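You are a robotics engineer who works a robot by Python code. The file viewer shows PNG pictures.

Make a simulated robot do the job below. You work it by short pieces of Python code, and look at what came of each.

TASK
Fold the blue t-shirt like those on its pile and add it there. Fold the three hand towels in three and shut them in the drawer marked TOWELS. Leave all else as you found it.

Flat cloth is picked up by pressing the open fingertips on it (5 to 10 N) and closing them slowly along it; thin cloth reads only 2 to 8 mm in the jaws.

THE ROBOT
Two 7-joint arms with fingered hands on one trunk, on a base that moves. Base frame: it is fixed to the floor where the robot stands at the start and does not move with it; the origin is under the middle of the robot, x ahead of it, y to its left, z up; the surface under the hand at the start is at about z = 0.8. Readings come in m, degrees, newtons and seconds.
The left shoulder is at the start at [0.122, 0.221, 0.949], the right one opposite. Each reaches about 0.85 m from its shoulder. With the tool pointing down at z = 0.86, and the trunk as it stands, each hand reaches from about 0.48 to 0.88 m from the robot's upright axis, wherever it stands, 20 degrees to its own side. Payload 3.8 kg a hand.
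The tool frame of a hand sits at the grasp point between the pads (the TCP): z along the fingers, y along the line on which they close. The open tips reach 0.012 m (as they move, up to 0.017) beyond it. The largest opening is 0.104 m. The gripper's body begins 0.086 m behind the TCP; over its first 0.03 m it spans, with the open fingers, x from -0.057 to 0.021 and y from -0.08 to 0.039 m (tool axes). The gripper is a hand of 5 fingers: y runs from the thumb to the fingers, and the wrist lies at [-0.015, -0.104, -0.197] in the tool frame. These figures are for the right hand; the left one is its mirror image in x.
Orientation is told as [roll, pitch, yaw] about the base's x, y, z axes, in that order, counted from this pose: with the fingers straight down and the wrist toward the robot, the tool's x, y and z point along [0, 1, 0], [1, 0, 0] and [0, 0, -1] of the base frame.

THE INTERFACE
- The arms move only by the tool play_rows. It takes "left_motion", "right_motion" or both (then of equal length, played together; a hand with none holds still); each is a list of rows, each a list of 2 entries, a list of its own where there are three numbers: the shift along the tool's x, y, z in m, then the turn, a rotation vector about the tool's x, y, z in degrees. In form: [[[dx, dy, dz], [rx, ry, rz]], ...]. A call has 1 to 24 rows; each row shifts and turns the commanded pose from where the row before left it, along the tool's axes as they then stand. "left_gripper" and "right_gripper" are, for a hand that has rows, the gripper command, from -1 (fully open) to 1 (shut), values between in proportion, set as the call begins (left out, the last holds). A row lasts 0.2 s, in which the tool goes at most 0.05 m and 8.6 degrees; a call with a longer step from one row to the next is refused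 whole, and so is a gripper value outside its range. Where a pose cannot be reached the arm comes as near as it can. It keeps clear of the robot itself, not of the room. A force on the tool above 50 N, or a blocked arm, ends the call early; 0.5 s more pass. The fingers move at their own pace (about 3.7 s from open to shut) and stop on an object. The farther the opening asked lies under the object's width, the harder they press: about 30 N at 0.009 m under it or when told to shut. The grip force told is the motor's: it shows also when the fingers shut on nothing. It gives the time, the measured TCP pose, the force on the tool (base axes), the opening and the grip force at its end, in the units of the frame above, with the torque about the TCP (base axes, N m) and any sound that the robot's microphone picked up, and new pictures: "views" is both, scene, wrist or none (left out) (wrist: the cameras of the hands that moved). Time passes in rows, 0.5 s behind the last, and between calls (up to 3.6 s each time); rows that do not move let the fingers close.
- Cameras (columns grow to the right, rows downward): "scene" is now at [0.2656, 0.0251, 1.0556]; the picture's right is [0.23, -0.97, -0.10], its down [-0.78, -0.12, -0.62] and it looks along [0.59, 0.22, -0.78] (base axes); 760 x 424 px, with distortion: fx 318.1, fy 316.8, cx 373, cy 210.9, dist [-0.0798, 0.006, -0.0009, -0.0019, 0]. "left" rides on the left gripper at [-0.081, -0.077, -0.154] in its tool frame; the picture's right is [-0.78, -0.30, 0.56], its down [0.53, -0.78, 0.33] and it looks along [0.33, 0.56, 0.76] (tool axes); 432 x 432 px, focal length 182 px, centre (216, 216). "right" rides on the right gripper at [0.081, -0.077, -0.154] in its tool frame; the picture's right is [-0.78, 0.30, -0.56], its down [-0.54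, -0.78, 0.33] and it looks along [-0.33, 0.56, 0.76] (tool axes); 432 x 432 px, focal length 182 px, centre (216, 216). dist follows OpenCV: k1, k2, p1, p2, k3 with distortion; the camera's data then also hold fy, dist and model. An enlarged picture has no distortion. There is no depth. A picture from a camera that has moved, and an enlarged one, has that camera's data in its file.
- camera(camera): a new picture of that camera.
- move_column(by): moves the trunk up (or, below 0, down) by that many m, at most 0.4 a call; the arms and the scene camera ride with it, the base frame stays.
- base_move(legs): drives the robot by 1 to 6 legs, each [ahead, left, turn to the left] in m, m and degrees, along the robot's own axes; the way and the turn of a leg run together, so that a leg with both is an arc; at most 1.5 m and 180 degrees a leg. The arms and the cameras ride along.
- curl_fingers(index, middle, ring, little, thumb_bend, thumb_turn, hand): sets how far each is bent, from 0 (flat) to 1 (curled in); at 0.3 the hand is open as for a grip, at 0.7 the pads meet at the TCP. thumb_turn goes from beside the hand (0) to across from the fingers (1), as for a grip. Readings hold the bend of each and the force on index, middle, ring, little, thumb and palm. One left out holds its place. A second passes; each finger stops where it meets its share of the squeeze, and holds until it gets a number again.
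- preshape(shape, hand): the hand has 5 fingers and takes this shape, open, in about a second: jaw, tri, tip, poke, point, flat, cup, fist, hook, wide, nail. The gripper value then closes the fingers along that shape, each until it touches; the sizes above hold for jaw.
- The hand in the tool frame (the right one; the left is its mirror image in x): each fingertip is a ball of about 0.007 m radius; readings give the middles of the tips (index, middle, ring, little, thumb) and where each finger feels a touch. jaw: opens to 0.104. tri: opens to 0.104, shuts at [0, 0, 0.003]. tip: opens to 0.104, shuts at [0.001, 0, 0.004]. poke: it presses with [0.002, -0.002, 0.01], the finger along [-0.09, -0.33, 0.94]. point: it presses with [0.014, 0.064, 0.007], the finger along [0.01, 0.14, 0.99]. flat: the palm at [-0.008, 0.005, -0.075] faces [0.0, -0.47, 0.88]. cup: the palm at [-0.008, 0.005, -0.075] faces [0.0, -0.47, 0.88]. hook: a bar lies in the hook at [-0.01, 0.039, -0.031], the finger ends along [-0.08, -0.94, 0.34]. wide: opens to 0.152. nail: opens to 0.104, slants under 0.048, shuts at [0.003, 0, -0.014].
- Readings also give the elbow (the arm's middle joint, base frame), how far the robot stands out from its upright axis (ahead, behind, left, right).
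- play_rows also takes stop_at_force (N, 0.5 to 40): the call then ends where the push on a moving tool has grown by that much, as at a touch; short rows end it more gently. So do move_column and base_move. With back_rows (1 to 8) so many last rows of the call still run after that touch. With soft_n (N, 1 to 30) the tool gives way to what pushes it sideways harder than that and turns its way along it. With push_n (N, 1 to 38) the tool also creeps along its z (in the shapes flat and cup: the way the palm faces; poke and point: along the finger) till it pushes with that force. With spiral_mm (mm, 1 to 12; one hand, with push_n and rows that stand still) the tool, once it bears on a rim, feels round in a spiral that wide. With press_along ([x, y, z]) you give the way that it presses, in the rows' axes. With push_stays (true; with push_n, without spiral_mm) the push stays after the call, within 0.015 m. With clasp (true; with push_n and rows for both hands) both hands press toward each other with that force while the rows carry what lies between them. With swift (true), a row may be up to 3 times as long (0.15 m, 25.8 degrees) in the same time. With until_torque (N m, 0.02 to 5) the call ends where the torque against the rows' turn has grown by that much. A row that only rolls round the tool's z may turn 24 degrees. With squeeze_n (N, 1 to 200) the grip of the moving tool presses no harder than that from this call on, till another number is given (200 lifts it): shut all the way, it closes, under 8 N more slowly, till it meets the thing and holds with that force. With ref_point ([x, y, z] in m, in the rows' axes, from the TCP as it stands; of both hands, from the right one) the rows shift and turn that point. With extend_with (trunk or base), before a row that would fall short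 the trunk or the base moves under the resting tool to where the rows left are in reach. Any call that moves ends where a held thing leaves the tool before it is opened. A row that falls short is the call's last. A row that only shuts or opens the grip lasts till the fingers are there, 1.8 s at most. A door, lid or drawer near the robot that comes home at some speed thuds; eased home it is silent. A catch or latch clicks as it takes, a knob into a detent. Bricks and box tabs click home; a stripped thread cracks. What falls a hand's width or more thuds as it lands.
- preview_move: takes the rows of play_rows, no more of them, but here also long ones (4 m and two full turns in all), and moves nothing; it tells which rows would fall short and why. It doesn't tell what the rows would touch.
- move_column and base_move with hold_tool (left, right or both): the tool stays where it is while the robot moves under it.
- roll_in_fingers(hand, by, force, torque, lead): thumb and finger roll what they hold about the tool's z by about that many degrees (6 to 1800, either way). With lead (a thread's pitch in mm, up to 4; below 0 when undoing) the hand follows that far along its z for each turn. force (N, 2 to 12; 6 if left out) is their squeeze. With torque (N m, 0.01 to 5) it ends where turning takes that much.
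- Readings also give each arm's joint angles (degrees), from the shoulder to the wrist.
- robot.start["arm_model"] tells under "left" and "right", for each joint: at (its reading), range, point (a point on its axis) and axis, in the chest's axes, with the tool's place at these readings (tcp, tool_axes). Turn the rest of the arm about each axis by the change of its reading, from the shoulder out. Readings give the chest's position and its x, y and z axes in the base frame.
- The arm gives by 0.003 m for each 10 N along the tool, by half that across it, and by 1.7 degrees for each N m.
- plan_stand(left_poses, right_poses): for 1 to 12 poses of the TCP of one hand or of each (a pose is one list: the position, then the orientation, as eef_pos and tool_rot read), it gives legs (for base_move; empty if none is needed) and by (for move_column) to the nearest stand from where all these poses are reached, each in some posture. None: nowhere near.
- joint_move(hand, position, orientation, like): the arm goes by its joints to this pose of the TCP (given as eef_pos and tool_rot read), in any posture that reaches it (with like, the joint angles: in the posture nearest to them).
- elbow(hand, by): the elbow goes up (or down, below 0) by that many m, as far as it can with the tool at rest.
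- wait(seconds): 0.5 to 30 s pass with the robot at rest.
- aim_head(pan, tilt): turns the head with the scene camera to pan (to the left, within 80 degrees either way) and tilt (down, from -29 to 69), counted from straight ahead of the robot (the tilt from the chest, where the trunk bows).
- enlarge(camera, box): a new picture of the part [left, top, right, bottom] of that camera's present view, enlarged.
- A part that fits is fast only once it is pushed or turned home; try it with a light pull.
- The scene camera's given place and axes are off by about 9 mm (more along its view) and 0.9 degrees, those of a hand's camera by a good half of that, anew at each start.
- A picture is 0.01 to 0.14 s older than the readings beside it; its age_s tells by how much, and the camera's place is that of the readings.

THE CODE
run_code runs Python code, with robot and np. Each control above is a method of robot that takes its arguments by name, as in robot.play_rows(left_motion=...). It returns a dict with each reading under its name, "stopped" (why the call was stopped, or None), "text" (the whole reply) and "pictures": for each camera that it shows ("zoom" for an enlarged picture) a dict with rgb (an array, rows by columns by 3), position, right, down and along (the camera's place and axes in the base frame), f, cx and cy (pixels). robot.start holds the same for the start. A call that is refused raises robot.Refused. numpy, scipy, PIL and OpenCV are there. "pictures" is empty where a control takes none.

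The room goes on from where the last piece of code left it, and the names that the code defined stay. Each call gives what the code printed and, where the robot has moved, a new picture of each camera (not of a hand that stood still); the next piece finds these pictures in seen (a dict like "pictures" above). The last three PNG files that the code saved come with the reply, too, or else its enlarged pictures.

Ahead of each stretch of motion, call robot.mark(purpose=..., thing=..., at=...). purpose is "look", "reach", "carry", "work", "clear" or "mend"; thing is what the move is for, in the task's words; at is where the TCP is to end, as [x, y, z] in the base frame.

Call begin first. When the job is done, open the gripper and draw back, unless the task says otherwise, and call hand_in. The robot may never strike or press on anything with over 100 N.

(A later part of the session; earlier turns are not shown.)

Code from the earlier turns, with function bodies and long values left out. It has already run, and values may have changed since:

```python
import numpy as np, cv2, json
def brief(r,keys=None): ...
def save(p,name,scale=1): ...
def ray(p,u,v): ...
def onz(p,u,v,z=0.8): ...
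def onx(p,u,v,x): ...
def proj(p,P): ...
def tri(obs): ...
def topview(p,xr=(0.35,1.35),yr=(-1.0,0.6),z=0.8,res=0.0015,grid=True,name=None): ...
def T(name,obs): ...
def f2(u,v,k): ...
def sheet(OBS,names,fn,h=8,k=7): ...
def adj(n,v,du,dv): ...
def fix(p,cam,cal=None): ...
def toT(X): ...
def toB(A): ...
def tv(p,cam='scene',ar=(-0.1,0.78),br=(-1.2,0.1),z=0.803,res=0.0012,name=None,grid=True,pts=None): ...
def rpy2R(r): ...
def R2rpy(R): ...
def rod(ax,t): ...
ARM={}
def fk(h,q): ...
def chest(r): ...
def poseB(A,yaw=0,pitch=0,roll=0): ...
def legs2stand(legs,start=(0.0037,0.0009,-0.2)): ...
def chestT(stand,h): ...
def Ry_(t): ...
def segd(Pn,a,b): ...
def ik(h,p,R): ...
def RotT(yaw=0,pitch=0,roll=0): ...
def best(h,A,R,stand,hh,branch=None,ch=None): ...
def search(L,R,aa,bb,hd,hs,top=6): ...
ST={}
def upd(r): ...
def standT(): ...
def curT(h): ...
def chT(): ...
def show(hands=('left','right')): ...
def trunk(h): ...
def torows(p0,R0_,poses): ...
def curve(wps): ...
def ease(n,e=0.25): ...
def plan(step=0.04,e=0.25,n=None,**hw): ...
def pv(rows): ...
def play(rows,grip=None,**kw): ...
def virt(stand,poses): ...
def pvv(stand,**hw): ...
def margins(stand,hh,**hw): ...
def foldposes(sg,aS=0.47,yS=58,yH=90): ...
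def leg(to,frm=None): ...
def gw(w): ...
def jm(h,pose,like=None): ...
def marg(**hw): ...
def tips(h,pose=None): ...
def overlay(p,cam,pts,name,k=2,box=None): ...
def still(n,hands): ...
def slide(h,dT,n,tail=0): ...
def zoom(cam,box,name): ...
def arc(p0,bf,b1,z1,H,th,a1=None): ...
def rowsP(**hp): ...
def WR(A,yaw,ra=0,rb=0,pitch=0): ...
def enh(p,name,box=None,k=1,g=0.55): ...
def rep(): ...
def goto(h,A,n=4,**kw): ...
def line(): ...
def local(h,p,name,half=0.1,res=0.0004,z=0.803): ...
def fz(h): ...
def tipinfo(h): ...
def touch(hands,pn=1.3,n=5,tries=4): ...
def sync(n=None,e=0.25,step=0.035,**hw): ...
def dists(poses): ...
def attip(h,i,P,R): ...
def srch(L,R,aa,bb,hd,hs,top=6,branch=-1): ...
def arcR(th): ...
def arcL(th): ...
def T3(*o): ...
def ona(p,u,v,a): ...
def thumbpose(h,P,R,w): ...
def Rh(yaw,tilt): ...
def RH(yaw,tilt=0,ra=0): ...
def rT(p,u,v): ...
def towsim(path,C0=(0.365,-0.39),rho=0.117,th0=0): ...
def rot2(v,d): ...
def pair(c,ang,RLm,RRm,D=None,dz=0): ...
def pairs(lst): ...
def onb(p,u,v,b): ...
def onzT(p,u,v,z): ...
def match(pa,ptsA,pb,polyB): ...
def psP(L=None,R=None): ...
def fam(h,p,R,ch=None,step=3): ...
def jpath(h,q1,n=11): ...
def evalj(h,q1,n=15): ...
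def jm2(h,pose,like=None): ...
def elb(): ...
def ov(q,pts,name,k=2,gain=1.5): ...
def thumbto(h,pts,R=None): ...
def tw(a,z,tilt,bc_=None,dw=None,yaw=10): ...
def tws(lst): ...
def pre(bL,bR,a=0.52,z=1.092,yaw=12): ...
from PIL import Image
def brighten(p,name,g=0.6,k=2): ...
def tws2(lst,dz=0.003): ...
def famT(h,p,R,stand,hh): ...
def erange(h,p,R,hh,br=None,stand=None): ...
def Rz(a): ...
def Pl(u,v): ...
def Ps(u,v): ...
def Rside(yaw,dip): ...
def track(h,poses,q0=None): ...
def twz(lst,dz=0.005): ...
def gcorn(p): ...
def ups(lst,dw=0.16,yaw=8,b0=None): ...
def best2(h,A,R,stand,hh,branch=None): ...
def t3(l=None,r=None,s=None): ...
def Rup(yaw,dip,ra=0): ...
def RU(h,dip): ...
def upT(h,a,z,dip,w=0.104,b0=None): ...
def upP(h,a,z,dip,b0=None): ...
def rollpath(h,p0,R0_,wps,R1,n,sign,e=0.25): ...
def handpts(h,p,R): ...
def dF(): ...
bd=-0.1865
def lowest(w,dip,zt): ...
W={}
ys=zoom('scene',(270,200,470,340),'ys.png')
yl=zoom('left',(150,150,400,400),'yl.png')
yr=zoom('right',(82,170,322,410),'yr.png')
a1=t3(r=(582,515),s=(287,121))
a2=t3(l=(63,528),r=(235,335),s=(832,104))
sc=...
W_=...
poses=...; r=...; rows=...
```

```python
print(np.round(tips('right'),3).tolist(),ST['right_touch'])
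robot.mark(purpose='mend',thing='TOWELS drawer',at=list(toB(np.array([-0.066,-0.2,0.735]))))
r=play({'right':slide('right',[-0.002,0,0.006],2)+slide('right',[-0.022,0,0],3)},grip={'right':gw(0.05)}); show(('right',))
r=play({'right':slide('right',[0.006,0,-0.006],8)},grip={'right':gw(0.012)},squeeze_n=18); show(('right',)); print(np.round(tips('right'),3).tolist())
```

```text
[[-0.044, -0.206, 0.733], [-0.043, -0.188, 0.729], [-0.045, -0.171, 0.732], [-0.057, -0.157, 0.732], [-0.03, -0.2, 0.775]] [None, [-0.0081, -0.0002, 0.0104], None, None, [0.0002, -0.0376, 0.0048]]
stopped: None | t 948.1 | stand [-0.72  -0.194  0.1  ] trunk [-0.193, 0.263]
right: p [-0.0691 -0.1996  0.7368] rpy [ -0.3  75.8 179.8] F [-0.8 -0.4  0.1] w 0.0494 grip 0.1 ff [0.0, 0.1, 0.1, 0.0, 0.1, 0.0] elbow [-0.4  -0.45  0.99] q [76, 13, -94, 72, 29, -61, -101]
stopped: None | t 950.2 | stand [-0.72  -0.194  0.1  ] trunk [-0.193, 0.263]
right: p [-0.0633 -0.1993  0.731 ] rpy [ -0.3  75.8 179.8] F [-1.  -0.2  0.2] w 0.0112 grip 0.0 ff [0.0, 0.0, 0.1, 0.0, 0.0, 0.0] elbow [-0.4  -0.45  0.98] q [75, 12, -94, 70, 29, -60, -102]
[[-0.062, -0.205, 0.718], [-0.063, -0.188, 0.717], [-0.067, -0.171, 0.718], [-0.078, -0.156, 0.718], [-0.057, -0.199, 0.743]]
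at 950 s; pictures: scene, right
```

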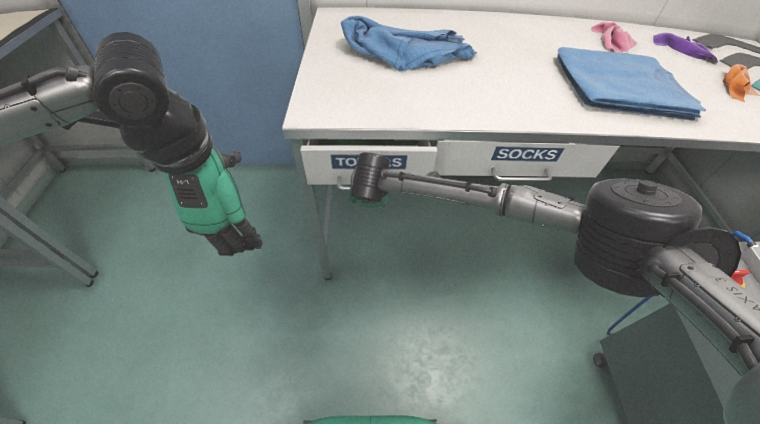

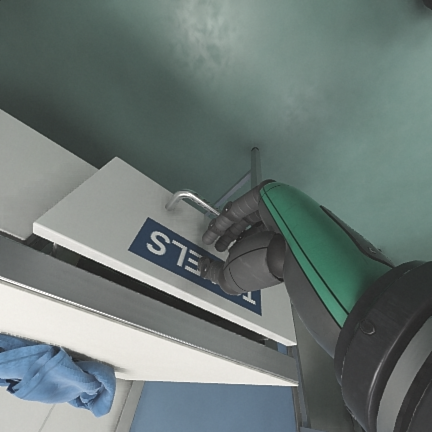

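```python
robot.mark(purpose='work',thing='TOWELS drawer',at=list(toB(np.array([-0.012,-0.2,0.731]))))
r=play({'right':slide('right',[0.060,0,0],16)},stop_at_force=10); show(('right',)); print(ST['right_touch'],[k for k in r if 'sound' in k or 'mic' in k],[r[k] for k in r if 'sound' in k or 'mic' in k])
yr=zoom('right',(10,130,250,370),'yr.png'); brighten(yr,'yr.png',0.8,2)
ys=zoom('scene',(270,115,500,215),'ys.png'); brighten(ys,'ys.png',0.8,1.5)
```

```text
STOPPED stopped in row 15 (right hand): the force on the tool changed by as much as was asked; the commanded pose now lies on the row's line, as far along as the tool got
stopped: stopped in row 15 (right hand): the force on the tool changed by as much as was asked; the commanded pose now lies on the row's line, as far along as the tool got | t 953.7 | stand [-0.725 -0.194  0.1  ] trunk [-0.193, 0.263]
right: p [-0.0164 -0.199   0.7315] rpy [   0.3   75.9 -179.7] F [-2.6 -0.3 -0.1] w 0.0108 grip 0.0 ff [0.0, 0.0, 0.1, 0.0, 1.8, 0.0] elbow [-0.4  -0.41  0.99] q [76, 5, -92, 53, 34, -53, -110]
[None, None, None, None, [0.0031, -0.0155, 0.0122]] [] []
at 954 s; pictures: scene, right, yr.png, ys.png
```

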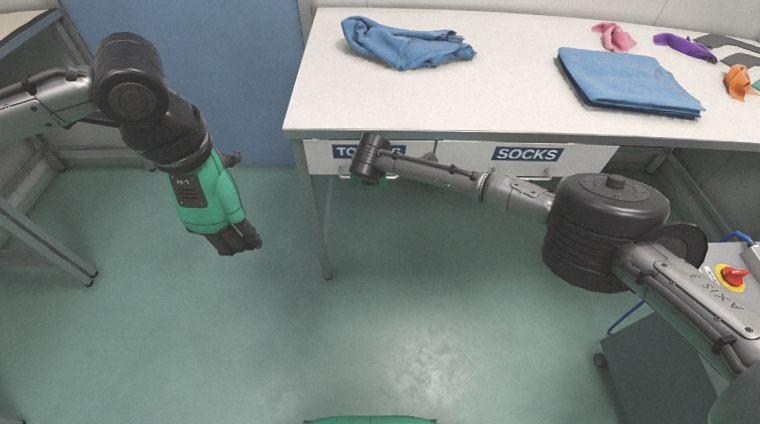

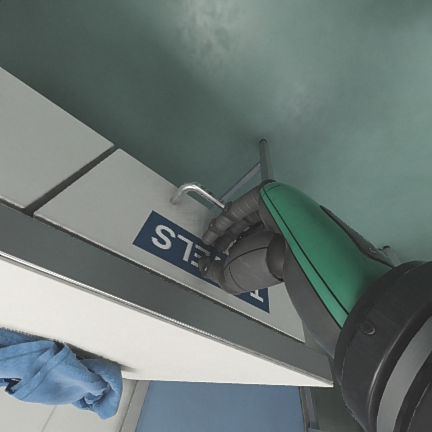

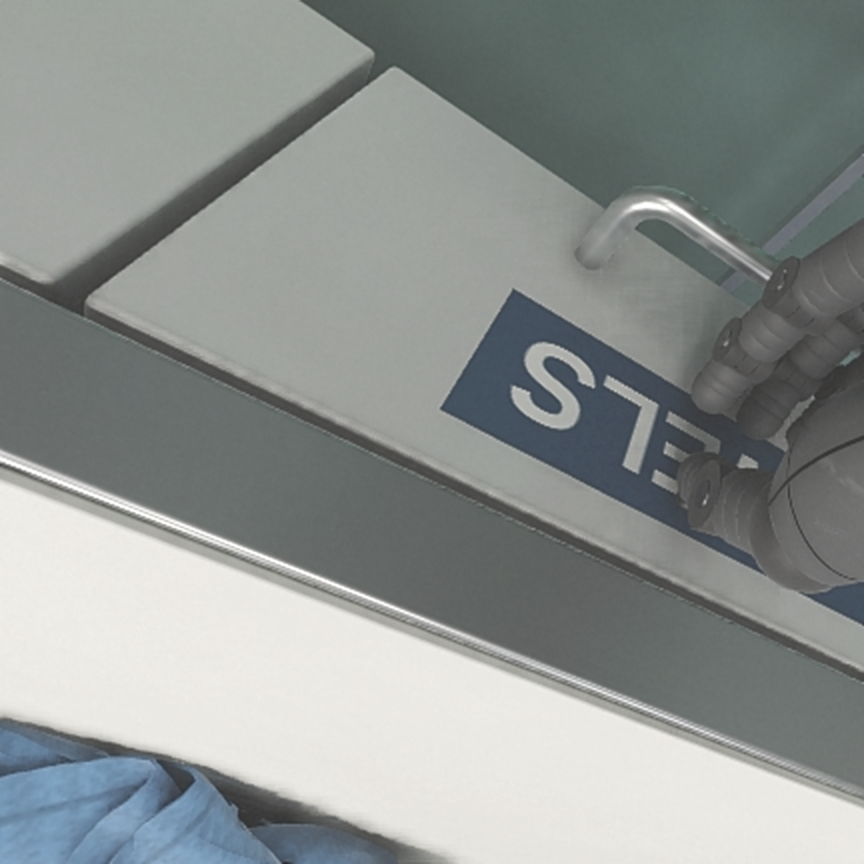

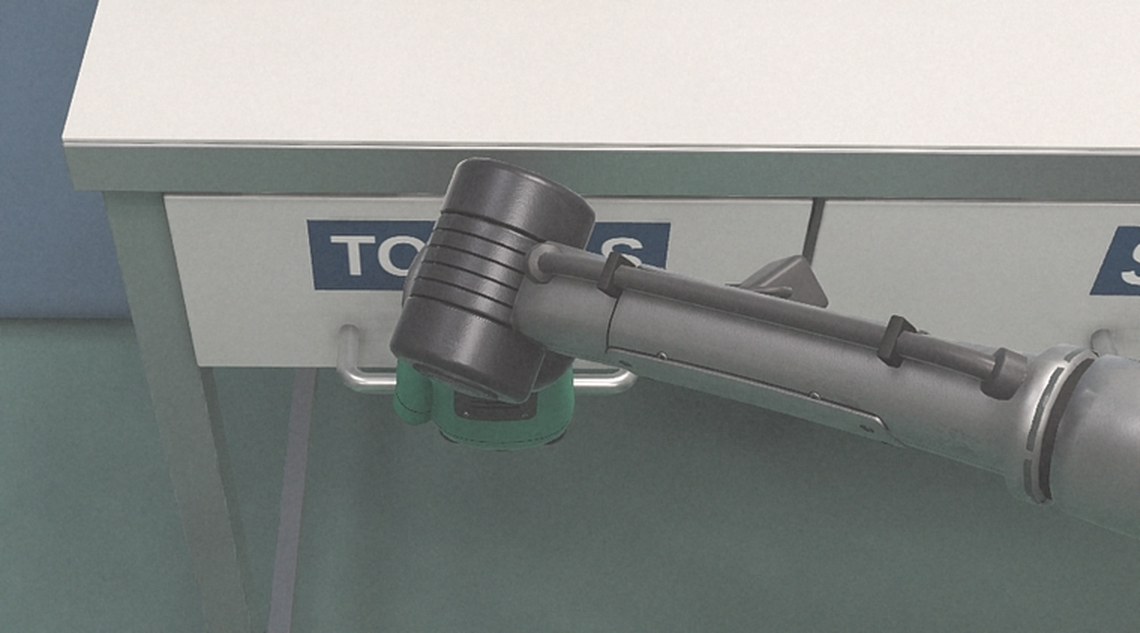

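```python
s0=standT()
endR=(np.array([s0[0]+0.60,s0[1]-0.17,0.93]),RH(35,35)); endL=(np.array([s0[0]+0.55,s0[1]+0.24,0.95]),RH(-25,25))
n=30
PR,ph=rollpath('right',*curT('right'),[(-0.10,-0.23,0.76),(-0.15,-0.30,0.85),(-0.14,-0.35,0.91),endR[0]],endR[1],n,1,e=0.12)
PL,ph2=rollpath('left',*curT('left'),[(-0.22,0.03,0.92),endL[0]],endL[1],n,-1,e=0.12)
print(ph,ph2,track('right',PR),track('left',PL))
A=np.array([handpts('left',*x) for x in PL]); B=np.array([handpts('right',*x) for x in PR])
print('R max a',B[...,0].max(1).round(3),'minz',B[...,2].min(1).round(3),'gap',np.linalg.norm(A[:,:,None]-B[:,None],axis=-1).min((1,2)).min())
rows=rowsP(left=PL,right=PR); print(max(np.linalg.norm(x[1]) for h in rows for x in rows[h]))
print(pv(rows)['text'][:100])
for hh in (0.05,0.1,0.15,0.2):
    for st in ((-0.27,-0.25,0),(-0.27,-0.32,0),(-0.27,-0.40,10)):
        print(hh,st,best2('right',np.array([0.375,-0.30,0.845]),RH(70,50),st,hh,-1))
```

```text
159.21582093440017 -160.54403572563578 {'margin': 24, 'q': [73, 62, -78, 120, 29, -34, -14], 'elbow_low': 0.981, 'dmax': 0.576} {'margin': 17, 'q': [96, 72, -85, 127, 84, -69, -92], 'elbow_low': 1.098, 'dmax': 0.351}
R max a [-0.007 -0.016 -0.027 -0.041 -0.055 -0.068 -0.08  -0.091 -0.102 -0.114
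 -0.125 -0.133 -0.136 -0.137 -0.135 -0.131 -0.126 -0.121 -0.116 -0.11
 -0.105 -0.099 -0.094 -0.089 -0.084 -0.079 -0.074 -0.07  -0.067 -0.066] minz [0.667 0.668 0.67  0.673 0.679 0.686 0.695 0.704 0.716 0.732 0.75  0.771
 0.792 0.812 0.83  0.846 0.862 0.878 0.884 0.887 0.89  0.891 0.892 0.893
 0.894 0.895 0.895 0.896 0.896 0.896] gap 0.15517182048694916
6.059185918916831
every row is in reach
left fingertips at the last pose, as now bent (base frame): [[0.261, 0.196, 0.
0.05 (-0.27, -0.25, 0) (51, [55, 28, -25, 82, 112, -55, -67], [0.0, -0.6, 0.82], 0.51)
0.05 (-0.27, -0.32, 0) (49, [61, 26, -37, 82, 112, -44, -65], [0.02, -0.65, 0.83], 0.51)
0.05 (-0.27, -0.4, 10) (56, [57, 33, -37, 90, 107, -33, -57], [0.06, -0.71, 0.83], 0.48)
0.1 (-0.27, -0.25, 0) (47, [52, 24, -28, 68, 117, -56, -80], [-0.01, -0.58, 0.88], 0.55)
0.1 (-0.27, -0.32, 0) (43, [55, 20, -36, 69, 117, -48, -79], [0.01, -0.62, 0.88], 0.55)
0.1 (-0.27, -0.4, 10) (49, [51, 27, -37, 78, 115, -36, -73], [0.04, -0.69, 0.87], 0.52)
0.15 (-0.27, -0.25, 0) (42, [52, 19, -30, 51, 122, -60, -93], [-0.01, -0.55, 0.94], 0.59)
0.15 (-0.27, -0.32, 0) (37, [54, 14, -39, 51, 126, -52, -94], [0.0, -0.6, 0.94], 0.59)
0.15 (-0.27, -0.4, 10) (41, [47, 20, -36, 63, 123, -40, -89], [0.02, -0.66, 0.92], 0.56)
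0.2 (-0.27, -0.25, 0) (-100, None, None, np.float64(0.6250187773563002))
0.2 (-0.27, -0.32, 0) (-100, None, None, np.float64(0.6245576339322302))
0.2 (-0.27, -0.4, 10) (35, [48, 12, -35, 43, 129, -47, -105], [0.02, -0.62, 0.99], 0.6)
at 954 s; pictures: scene
```

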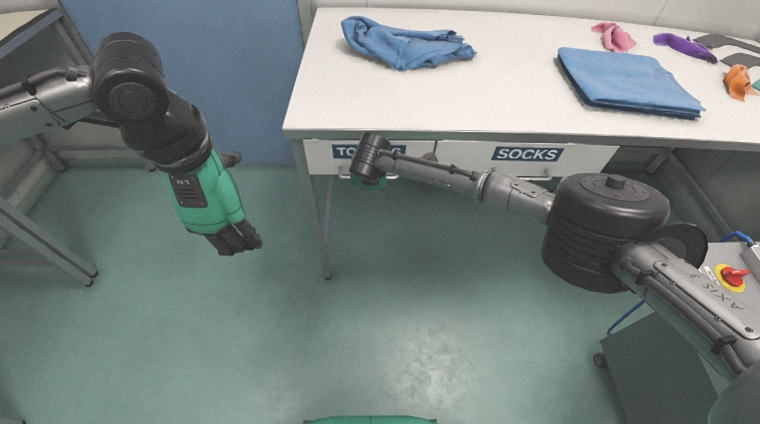

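```python
def fam(h,p,R,stand,hh,br=-1,zmin=0.97,show_=True):
    o=famT(h,p,R,stand,hh)
    if o is None: return None
    q,E,m,d=o; ok=(m>5)&(np.sign(q[:,5])==br)
    idx=np.nonzero(ok)[0]
    if len(idx)==0: return 'none'
    idx=idx[np.argsort(E[idx,2])]; sel=idx[np.unique(np.linspace(0,len(idx)-1,7).astype(int))]
    return round(float(d),2),[(round(float(E[i,2]),2),round(float(m[i])),int(q[i,4]),int(q[i,5]),int(q[i,6])) for i in sel]
for yaw,tl in((70,50),(50,50),(35,50),(70,30),(50,35),(90,20)):
    print(yaw,tl,fam('right',np.array([0.375,-0.30,0.845]),RH(yaw,tl),(-0.27,-0.30,0),0.15))
```

```text
70 50 (0.58, [(0.92, 22, 86, -68, -88), (0.92, 28, 97, -64, -89), (0.93, 33, 109, -59, -90), (0.94, 38, 121, -54, -92), (0.96, 25, 139, -49, -98), (1.06, 20, -144, -48, -129), (1.09, 8, -117, -56, -137)])
50 50 (0.53, [(0.87, 20, 76, -46, -75), (0.87, 15, 71, -50, -76), (0.88, 10, 66, -55, -79), (0.89, 38, 98, -30, -74), (0.91, 46, 117, -21, -80), (0.94, 13, 151, -14, -102), (1.02, 7, -122, -20, -164)])
35 50 (0.49, [(0.86, 19, 60, -28, -59), (0.86, 10, 57, -35, -67), (0.88, 40, 52, -10, -25), (0.93, 53, -38, -7, 84), (0.99, 46, -61, -20, 126), (1.06, 29, -58, -33, 143), (1.13, 8, -48, -48, 159)])
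70 30 (0.57, [(0.93, 20, 61, -72, -70), (0.94, 26, 71, -67, -68), (0.94, 32, 81, -62, -66), (0.96, 39, 95, -55, -66), (0.99, 46, 114, -46, -69), (1.04, 20, 144, -37, -79), (1.14, 8, -138, -38, -117)])
50 35 (0.52, [(0.88, 19, 52, -54, -54), (0.89, 27, 58, -48, -48), (0.89, 6, 41, -63, -63), (0.92, 44, 73, -33, -38), (0.96, 53, 84, -21, -33), (1.02, 58, 104, -9, -37), (1.09, 8, -106, -8, -164)])
90 20 None
at 954 s; pictures: none, as the robot has not moved
```

```python
endR=(np.array([s0[0]+0.60,s0[1]-0.13,0.95]),RH(20,40)); endL=(np.array([s0[0]+0.58,s0[1]+0.22,0.96]),RH(-20,30))
n=26
PR,ph=rollpath('right',*curT('right'),[(-0.10,-0.22,0.77),(-0.14,-0.27,0.86),(-0.13,-0.31,0.92),endR[0]],endR[1],n,1,e=0.12)
PL,ph2=rollpath('left',*curT('left'),[(-0.21,0.03,0.925),endL[0]],endL[1],n,-1,e=0.12)
print(ph,ph2,track('right',PR),track('left',PL))
A=np.array([handpts('left',*x) for x in PL]); B=np.array([handpts('right',*x) for x in PR]); print('gap',np.linalg.norm(A[:,:,None]-B[:,None],axis=-1).min((1,2)).min())
rows=rowsP(left=PL,right=PR); t_=pv(rows)['text'][:100]; print(t_)
if t_.startswith('every'):
    robot.mark(purpose='clear',thing='TOWELS drawer',at=list(toB(endR[0])))
    r=play(rows,grip={'right':gw(0.04),'left':gw(0.06)}); show()
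```

```text
169.07909972401623 -165.0349975264235 {'margin': 23, 'q': [47, 52, -44, 121, 14, -43, 30], 'elbow_low': 0.927, 'dmax': 0.574} {'margin': 17, 'q': [96, 73, -86, 127, 81, -65, -84], 'elbow_low': 1.098, 'dmax': 0.355}
gap 0.13772860670364803
every row is in reach
left fingertips at the last pose, as now bent (base frame): [[0.294, 0.186, 0.
stopped: None | t 959.9 | stand [-0.725 -0.194  0.1  ] trunk [-0.193, 0.263]
left: p [-0.1445  0.0246  0.9592] rpy [  0.1 -30.2 -19.9] F [ 0.8  0.8 -0.1] w 0.06 grip 0.1 ff [0.0, 0.0, 0.0, 0.0, 0.0, 0.1] elbow [-0.58  0.31  1.09] q [77, 78, -71, 122, 40, -32, 49]
right: p [-0.1241 -0.3263  0.9488] rpy [  0.3 -40.   19.9] F [-0.9 -0.   0.4] w 0.0383 grip 0.1 ff [0.0, 0.0, 0.0, 0.0, 0.0, 0.1] elbow [-0.56 -0.59  0.9 ] q [30, 38, -22, 121, 21, -45, 25]
at 960 s; pictures: scene, right, left
```

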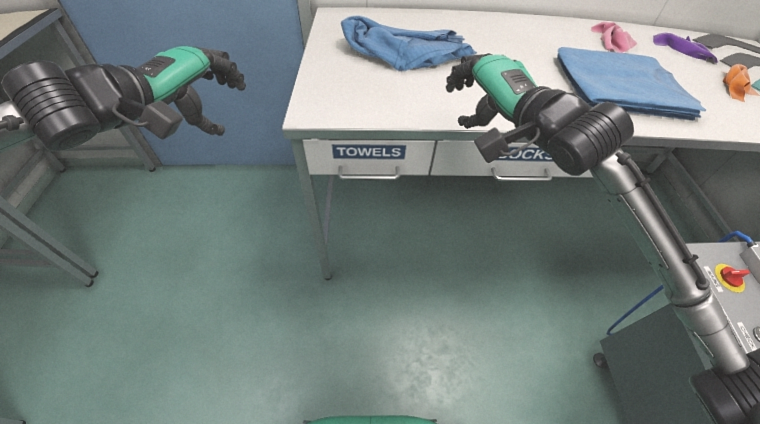

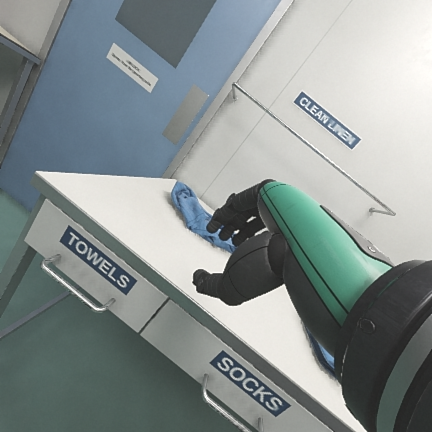

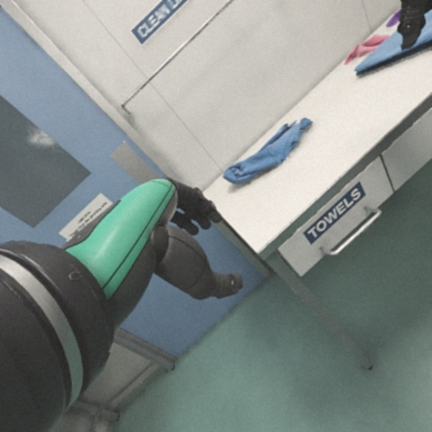

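```python
robot.mark(purpose='reach',thing='blue t-shirt',at=list(toB(np.array([0.375,-0.30,0.845]))))
r=upd(robot.elbow(hand='right',by=0.15)); show(('right',))
if toT(ST['right_elbow'])[2]>1.0:
    r=upd(robot.base_move(legs=[leg((-0.272,-0.335,4))])); show()
    r=upd(robot.aim_head(pan=0,tilt=30))
    ys=zoom('scene',(230,110,530,290),'ys.png'); brighten(ys,'ys.png',0.9,1.5)
```

```text
stopped: None | t 961.7 | stand [-0.725 -0.194  0.1  ] trunk [-0.193, 0.263]
right: p [-0.1243 -0.3264  0.9486] rpy [  0.5 -40.3  19.5] F [-0.7 -0.1  0.7] w 0.0383 grip 0.0 ff [0.0, 0.0, 0.0, 0.1, 0.1, 0.0] elbow [-0.52 -0.67  1.05] q [74, 64, -75, 121, 4, -37, 76]
stopped: None | t 966.0 | stand [-0.266 -0.34   4.   ] trunk [-0.194, 0.262]
left: p [ 0.2973 -0.0767  0.9597] rpy [  0.2 -30.2 -15.9] F [ 0.8  0.6 -0.2] w 0.06 grip 0.1 ff [0.0, 0.0, 0.0, 0.0, 0.0, 0.0] elbow [-0.15  0.17  1.09] q [77, 78, -72, 122, 39, -31, 49]
right: p [ 0.3425 -0.4257  0.9493] rpy [  0.5 -40.3  23.7] F [-0.8 -0.1  0.5] w 0.0383 grip 0.0 ff [0.0, 0.0, 0.0, 0.0, 0.1, 0.0] elbow [-0.03 -0.79  1.05] q [74, 64, -75, 121, 4, -37, 76]
at 967 s; pictures: scene, right, left, ys.png
```

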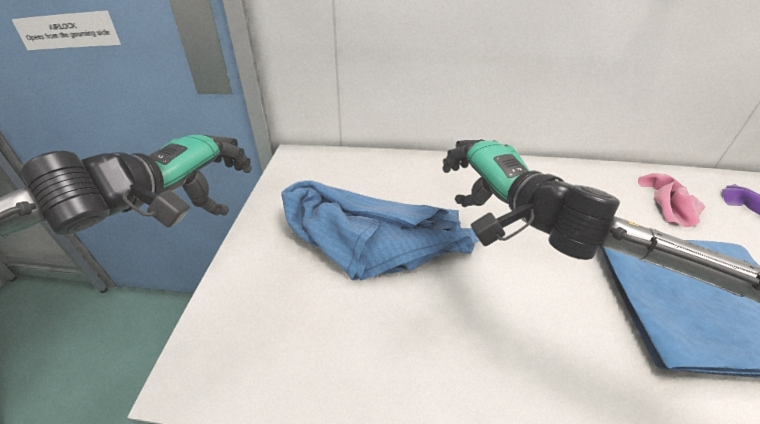

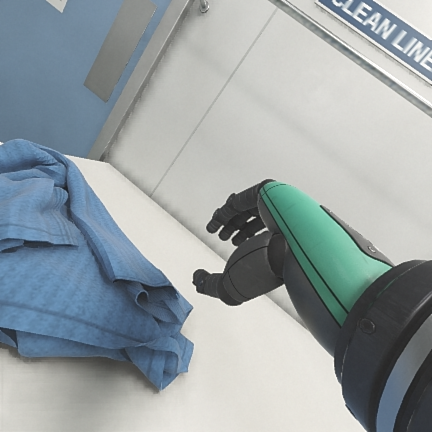

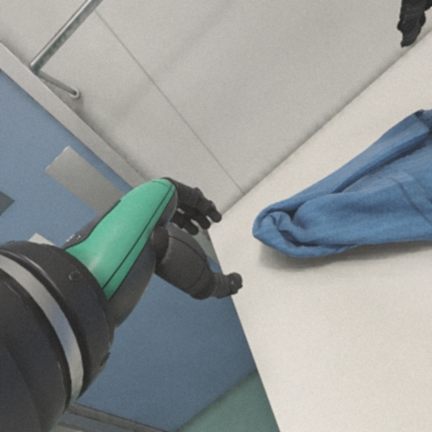

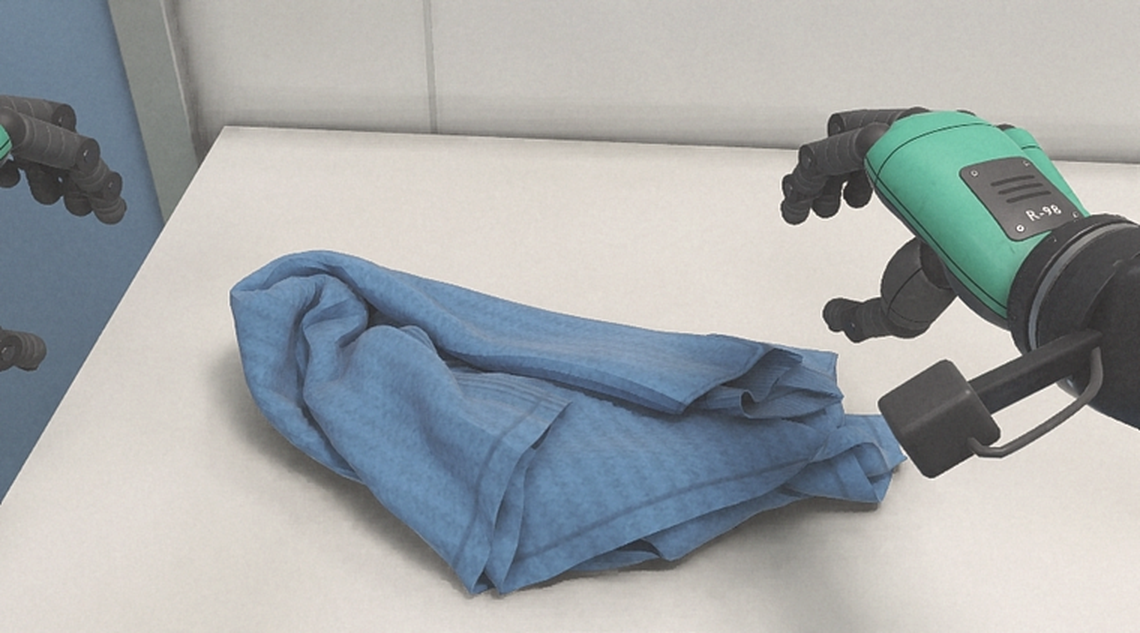

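```python
ys=zoom('scene',(335,200,415,285),'ys.png'); brighten(ys,'ys.png',0.8,1.5)
yr=zoom('right',(0,180,120,300),'yr.png'); brighten(yr,'yr.png',0.8,2)
yr2=zoom('right',(60,250,210,400),'yr2.png'); brighten(yr2,'yr2.png',0.7,2)
qs=fix(ys,'scene'); qr=fix(yr,'right')
```

```text
at 967 s; pictures: ys.png, yr.png, yr2.png
```

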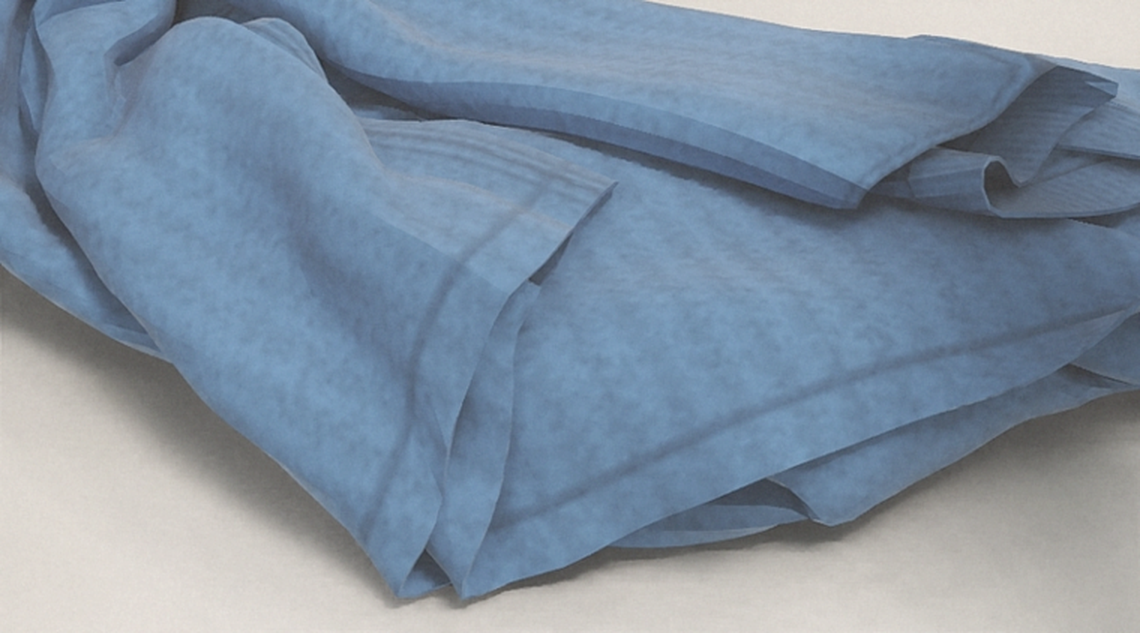

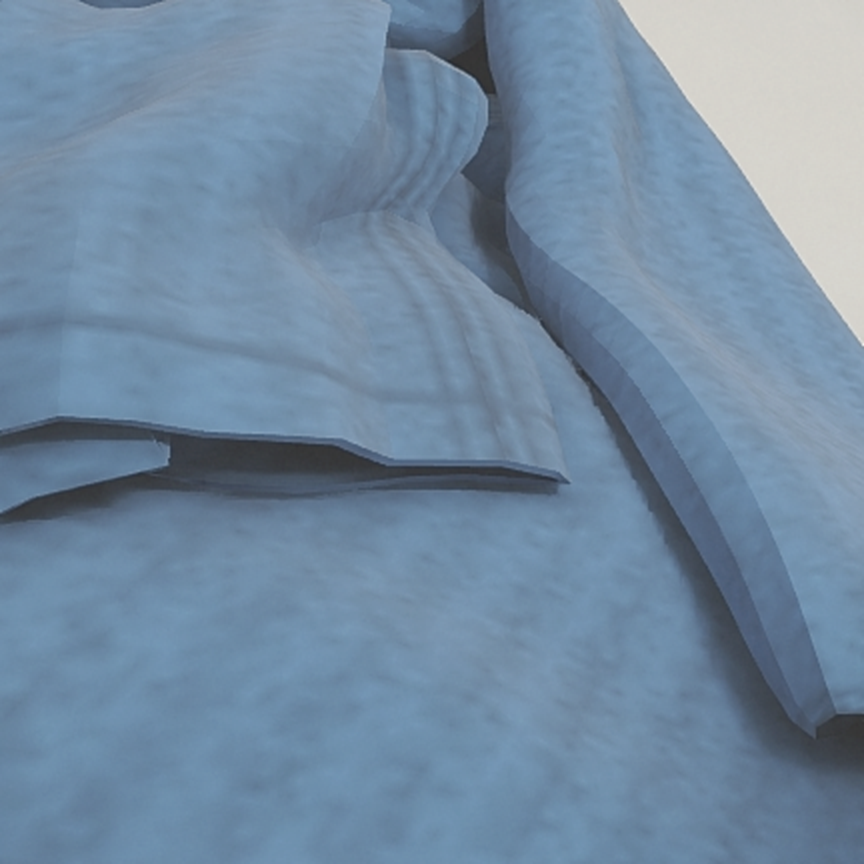

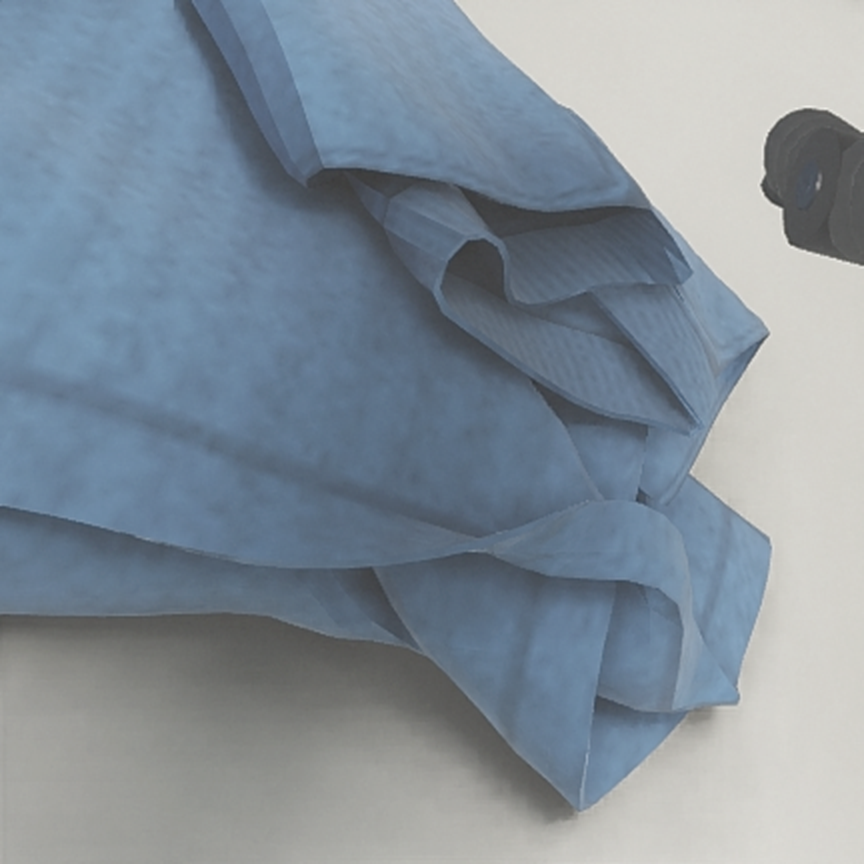

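```python
print('c1',t3(r=(570,483),s=(617,182)),'kink',t3(r=(340,441),s=(570,232)),'ridge',t3(r=(60,418),s=(505,292)),'lower pt',t3(r=(170,462),s=(540,285)))
print('seam'); match(qr,[(540/2,370/2),(500/2,300/2),(430/2,225/2),(486/2,100/2),(425/2,52/2)],qs,np.array([(617,182),(540,145),(465,120),(365,120),(320,60),(275,18),(240,25)])/1.5)
print('collar-half edge',t3(r=(815,737),s=(858,208)))
ys2=zoom('scene',(425,205,485,265),'ys2.png'); brighten(ys2,'ys2.png',0.8,1.5)
```

```text
c1 (array([ 0.3317, -0.3111,  0.8543]), [0.0024, 0.0024]) kink (array([ 0.3011, -0.3012,  0.866 ]), [0.0025, 0.0025]) ridge (array([ 0.2802, -0.2877,  0.8659]), [0.0027, 0.0027]) lower pt (array([ 0.2872, -0.2952,  0.8622]), [0.0023, 0.0023])
seam
(270.0, 185.0) [386. 109.] (array([ 0.3249, -0.3015,  0.8693]), [0.0, 0.0])
(250.0, 150.0) [364.  99.] (array([ 0.3206, -0.294 ,  0.8777]), [0.0, 0.0])
(215.0, 112.5) [356.  95.] (array([ 0.3063, -0.2918,  0.8921]), [0.0, 0.0])
(243.0, 50.0) [203.  31.] (array([ 0.3747, -0.2276,  0.8604]), [0.0, 0.0])
(212.5, 26.0) [210.  36.] (array([ 0.3523, -0.2341,  0.8764]), [0.0001, 0.0001])
collar-half edge (array([ 0.3203, -0.3695,  0.8608]), [0.0022, 0.0022])
at 967 s; pictures: ys2.png
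```

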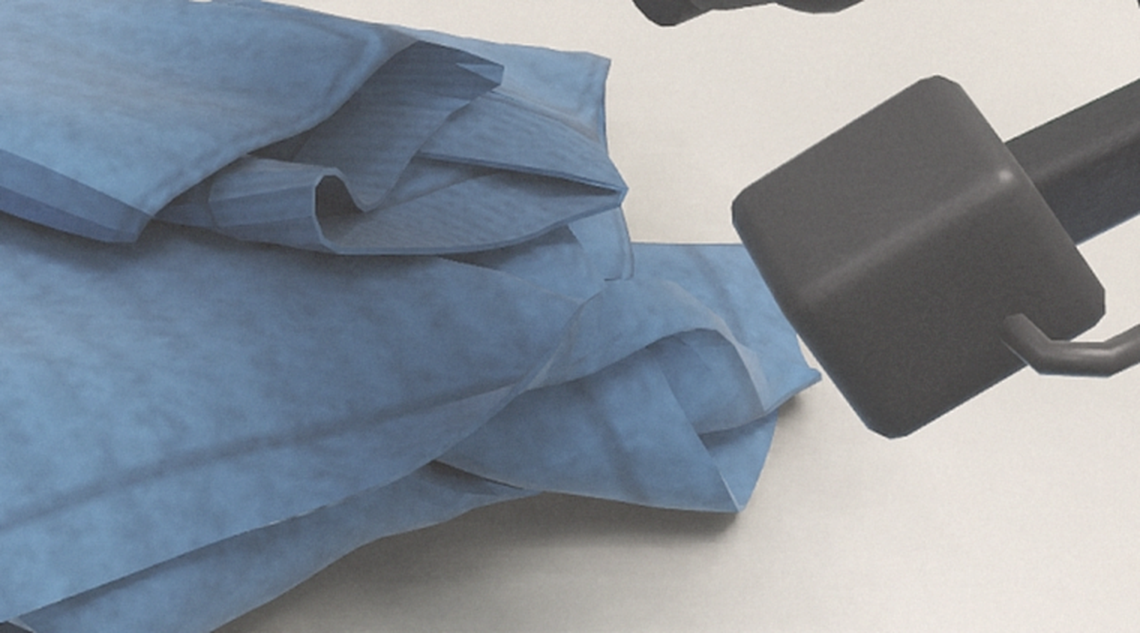

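```python
q2=fix(yr2,'right'); qs2=fix(ys2,'scene')
for nme,a_,b_ in [('P',(580,810),(738,512)),('Rr',(738,700),(820,375)),('S',(612,585),(655,345)),('Q',(770,540),(748,247)),('left end of P edge',(378,570),(438,462)),('collar pt',(697,428),(627,192)),('sh corner',(768,335),(610,60))]:
    print(nme,T3((q2,a_[0]/2,a_[1]/2),(qs2,b_[0]/1.5,b_[1]/1.5)))
yr3=zoom('right',(128,322,200,394),'yr3.png'); 
im=yr3['rgb'].astype(float); g=cv2.GaussianBlur(im,(0,0),0.7); g=np.clip((g-35)/(140-35),0,1)**0.9*255
Image.fromarray(cv2.resize(g.astype(np.uint8),None,fx=2.3,fy=2.3,interpolation=cv2.INTER_CUBIC)).save('yr3.png')
ys3=zoom('scene',(440,220,480,260),'ys3.png'); im=ys3['rgb'].astype(float); g=cv2.GaussianBlur(im,(0,0),0.7); g=np.clip((g-50)/(180-50),0,1)**0.9*255
Image.fromarray(cv2.resize(g.astype(np.uint8),None,fx=1.5,fy=1.5,interpolation=cv2.INTER_CUBIC)).save('ys3.png')
```

```text
P (array([ 0.2891, -0.4696,  0.8386]), [0.0007, 0.0007])
Rr (array([ 0.2995, -0.4795,  0.8613]), [0.0011, 0.0011])
S (array([ 0.2839, -0.4479,  0.8806]), [0.0007, 0.0007])
Q (array([ 0.3092, -0.4674,  0.879 ]), [0.0009, 0.0009])
left end of P edge (array([ 0.2975, -0.4223,  0.8363]), [0.001, 0.001])
collar pt (array([ 0.3192, -0.449 ,  0.8786]), [0.0024, 0.0024])
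sh corner (array([ 0.403 , -0.4646,  0.8369]), [0.003, 0.003])
at 967 s; pictures: yr3.png, ys3.png
```

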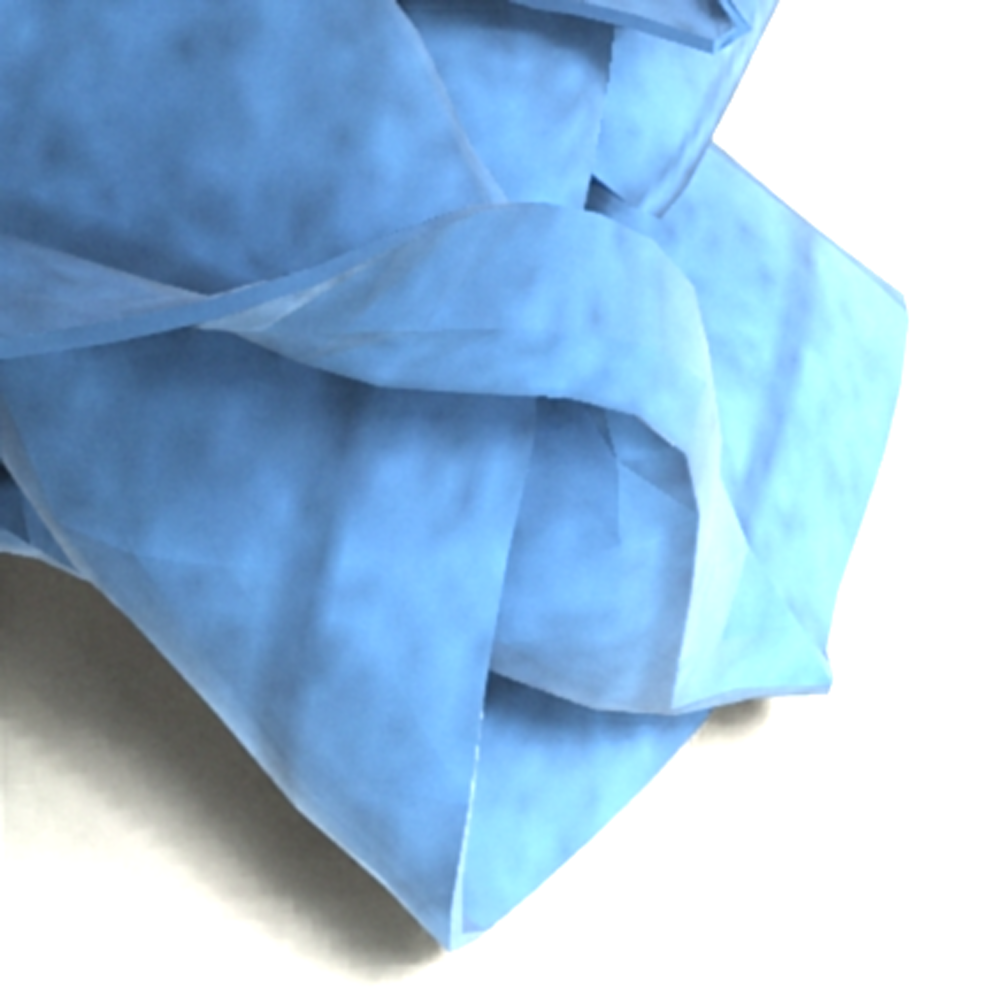

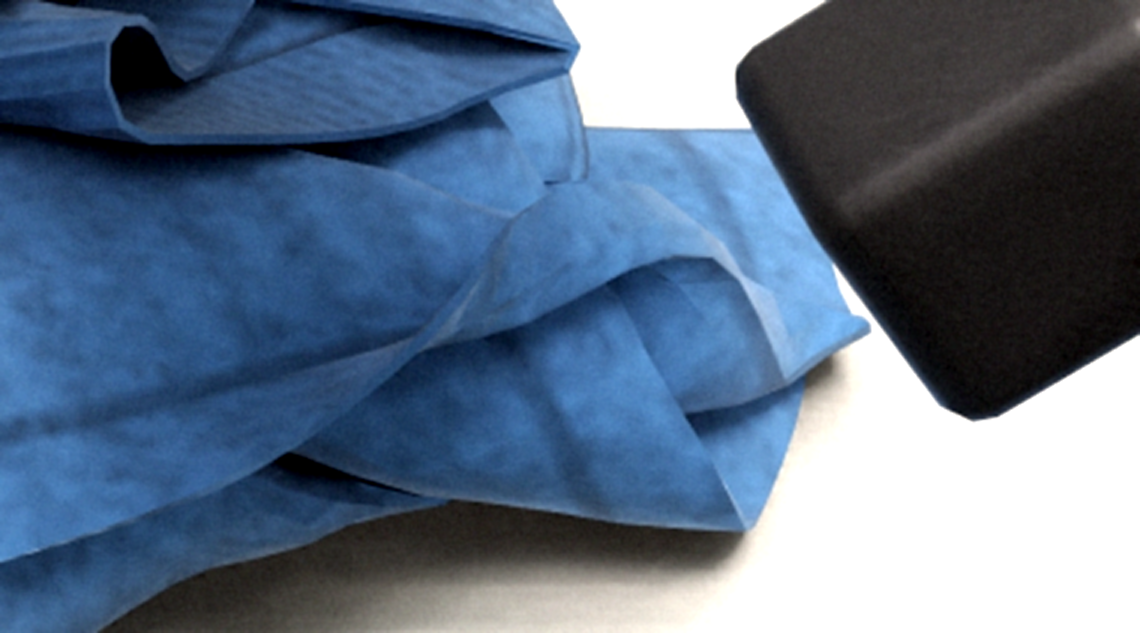

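```python
for z in (0.805,0.812):
    print(z,'Q',onzT(q2,770/2,540/2,z),'seam',onzT(q2,690/2,475/2,z),onzT(qs2,632/1.5,242/1.5,z),onzT(qs2,745/1.5,245/1.5,z),'Rr',onzT(q2,738/2,700/2,z),onzT(qs2,820/1.5,375/1.5,z),'P',onzT(q2,580/2,810/2,z),onzT(qs2,738/1.5,512/1.5,z))
print('table check',onzT(fix(seen['scene'],'scene'),128,417,0.8),onzT(fix(seen['scene'],'scene'),279,145,0.8))
def ok_(h,p,R,stand,hh,zmin=0.97):
    "best margin on the normal branch with a high elbow"
    c,Rc=chestT(stand,hh); pl_=Rc.T@(np.array(p)-c); Rl=Rc.T@R
    q,E,W,d=ik(h,pl_,Rl)
    if q is None: return -99,round(float(d),2),None
    rng=ARM[h]['rng']; m=np.minimum(q-rng[:,0],rng[:,1]-q).min(1); Ew=E@Rc.T+c
    ts=np.linspace(0,1,5)[None,:,None]; fa=E[:,None]*(1-ts)+W*ts
    hp=np.array([W,(W+pl_)/2,pl_,pl_+Rl@np.array([-0.081 if h=='left' else 0.081,-0.077,-0.154])])
    cl=np.minimum(segd(fa,np.array([0,0,-0.3]),np.array([0.02,0,0.0])).min(1)-0.17,segd(hp,np.array([0,0,-0.3]),np.array([0.02,0,0.0])).min()-0.17)
    cl=np.minimum(cl,np.linalg.norm(fa-[0.06,0,0.16],axis=-1).min(1)-0.15); cl=np.minimum(cl,np.linalg.norm(hp-[0.06,0,0.16],axis=-1).min()-0.15)
    m=np.minimum(m,cl*400); m=np.minimum(m,(0.625-d)*1000)
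    m=np.where((q[:,5]<-8)&((Ew[:,2]>zmin)|(Ew[:,0]<-0.15)),m,-50)
    i=np.argmax(m); return round(float(m[i])),round(float(d),2),q[i].round().astype(int).tolist(),Ew[i].round(2).tolist()
for hh in (0.13,0.2):
  for hd in (0,15):
    print('h',hh,'heading',hd)
    for rel in (0.25,0.1,-0.12):
        st=(-0.28,-0.5,hd); b_=st[1]+rel
        oL=sorted([(ok_('left',(0.04,b_,0.84),RH(y,t),st,hh)[0],y,t) for y in range(-120,91,30) for t in(-10,10,30)],reverse=True)[:5]
        oR=sorted([(ok_('right',(0.505,b_,0.84),RH(y,t),st,hh)[0],y,t) for y in range(-30,91,20) for t in(20,35,50)],reverse=True)[:5]
        print('  ',rel,'L',oL,'R',oR)
```

```text
0.805 Q [ 0.384 -0.494  0.805] seam [ 0.383 -0.469  0.805] [ 0.39  -0.474  0.805] [ 0.391 -0.497  0.805] Rr [ 0.348 -0.5    0.805] [ 0.356 -0.504  0.805] P [ 0.313 -0.478  0.805] [ 0.32  -0.483  0.805]
0.812 Q [ 0.377 -0.491  0.812] seam [ 0.376 -0.467  0.812] [ 0.383 -0.472  0.812] [ 0.383 -0.494  0.812] Rr [ 0.342 -0.497  0.812] [ 0.349 -0.501  0.812] P [ 0.308 -0.476  0.812] [ 0.313 -0.48   0.812]
table check [ 0.001 -0.002  0.8  ] [0.711 0.    0.8  ]
h 0.13 heading 0
   0.25 L [(29, -90, 30), (29, -120, 10), (23, -120, 30), (18, -90, 10), (16, -120, -10)] R [(-99, 90, 50), (-99, 90, 35), (-99, 90, 20), (-99, 70, 50), (-99, 70, 35)]
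   0.1 L [(33, -120, 30), (22, -120, 10), (15, -90, 30), (15, -120, -10), (9, -90, 10)] R [(4, 30, 50), (4, 10, 50), (3, 30, 35), (3, 10, 35), (-99, 90, 50)]
   -0.12 L [(40, -120, 30), (39, -120, 10), (35, -120, -10), (25, 0, -10), (25, -30, -10)] R [(51, 10, 50), (51, 10, 35), (43, 10, 20), (42, -10, 50), (42, -10, 35)]
h 0.13 heading 15
   0.25 L [(35, -90, 30), (32, -120, 10), (29, -90, 10), (28, -120, -10), (22, -90, -10)] R [(-99, 90, 50), (-99, 90, 35), (-99, 90, 20), (-99, 70, 50), (-99, 70, 35)]
   0.1 L [(36, -120, 10), (32, -120, 30), (28, -120, -10), (26, -90, 30), (21, -90, 10)] R [(50, 30, 50), (50, 30, 35), (43, 10, 50), (43, 10, 35), (40, 30, 20)]
   -0.12 L [(32, -120, 30), (28, -90, 30), (27, -120, 10), (24, -90, 10), (23, -60, -10)] R [(71, 30, 35), (68, 10, 20), (65, 30, 20), (62, 10, 50), (62, 10, 35)]
h 0.2 heading 0
   0.25 L [(38, -90, 30), (38, -120, 10), (29, -90, 10), (25, -60, 30), (25, -120, 30)] R [(-99, 90, 50), (-99, 90, 35), (-99, 90, 20), (-99, 70, 50), (-99, 70, 35)]
   0.1 L [(36, -120, 30), (34, -120, 10), (29, -90, 30), (25, -120, -10), (20, -90, 10)] R [(-99, 90, 50), (-99, 90, 35), (-99, 90, 20), (-99, 70, 50), (-99, 70, 35)]
   -0.12 L [(46, -120, 30), (44, -120, 10), (36, -90, -10), (35, -120, -10), (34, -60, -10)] R [(14, 10, 35), (9, -10, 35), (7, 10, 50), (-99, 90, 50), (-99, 90, 35)]
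h 0.2 heading 15
   0.25 L [(40, -90, 10), (38, -120, -10), (36, -90, 30), (36, -120, 10), (33, -60, 30)] R [(-99, 90, 50), (-99, 90, 35), (-99, 90, 20), (-99, 70, 50), (-99, 70, 35)]
   0.1 L [(44, -120, 10), (40, -90, 30), (38, -120, -10), (33, -120, 30), (32, -90, 10)] R [(12, 10, 35), (11, 30, 35), (4, 30, 50), (4, 10, 50), (-99, 90, 50)]
   -0.12 L [(38, -90, 30), (34, -90, 10), (27, -120, 30), (25, -60, -10), (25, -120, 10)] R [(61, 10, 35), (59, -10, 35), (55, 10, 20), (52, -10, 50), (52, -10, 20)]
at 967 s; pictures: none, as the robot has not moved
```

```python
wl=[(np.array([0.30,-0.19,0.965]),RH(-28,12)),(np.array([0.305,-0.275,0.945]),RH(-35,0))]
wr=[(np.array([0.37,-0.47,0.945]),RH(5,18)),(np.array([0.39,-0.505,0.895]),RH(-10,-2))]
rows,poses=sync(step=0.025,left=wl,right=wr)
for h in poses: print(h,track(h,poses[h]),erange(h,*poses[h][-1],0.13,-1),ok_(h,*poses[h][-1],tuple(standT()),0.13))
A=np.array([handpts('left',*x) for x in poses['left']]); B=np.array([handpts('right',*x) for x in poses['right']]); print('gap',np.linalg.norm(A[:,:,None]-B[:,None],axis=-1).min((1,2)).round(2))
print(pv(rows)['text'][:200])
```

```text
left {'margin': 23, 'q': [77, 76, -70, 121, 44, -34, 45], 'elbow_low': 1.084, 'dmax': 0.458} (0.462, 'low', [-0.01, -0.15, 0.92], 'fwd', [0.02, 0.04, 1.05], 'best m', 49) (49, 0.46, [96, 35, -78, 95, 73, -65, 22], [0.02, 0.05, 1.09])
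right {'margin': 24, 'q': [76, 63, -77, 120, 9, -40, 74], 'elbow_low': 1.056, 'dmax': 0.483} (0.487, 'low', [0.02, -0.53, 0.91], 'fwd', [0.05, -0.72, 1.15], 'best m', 47) (47, 0.49, [105, 44, -98, 88, 62, -68, 65], [0.05, -0.72, 1.12])
gap [0.29 0.27 0.25 0.23 0.19 0.16 0.13 0.11 0.11]
every row is in reach
left fingertips at the last pose, as now bent (base frame): [[0.772, -0.036, 0.941], [0.779, -0.021, 0.941], [0.787, -0.006, 0.945], [0.791, 0.008, 0.956], [0.707, 0.0, 0.942]]
r
at 967 s; pictures: scene
```

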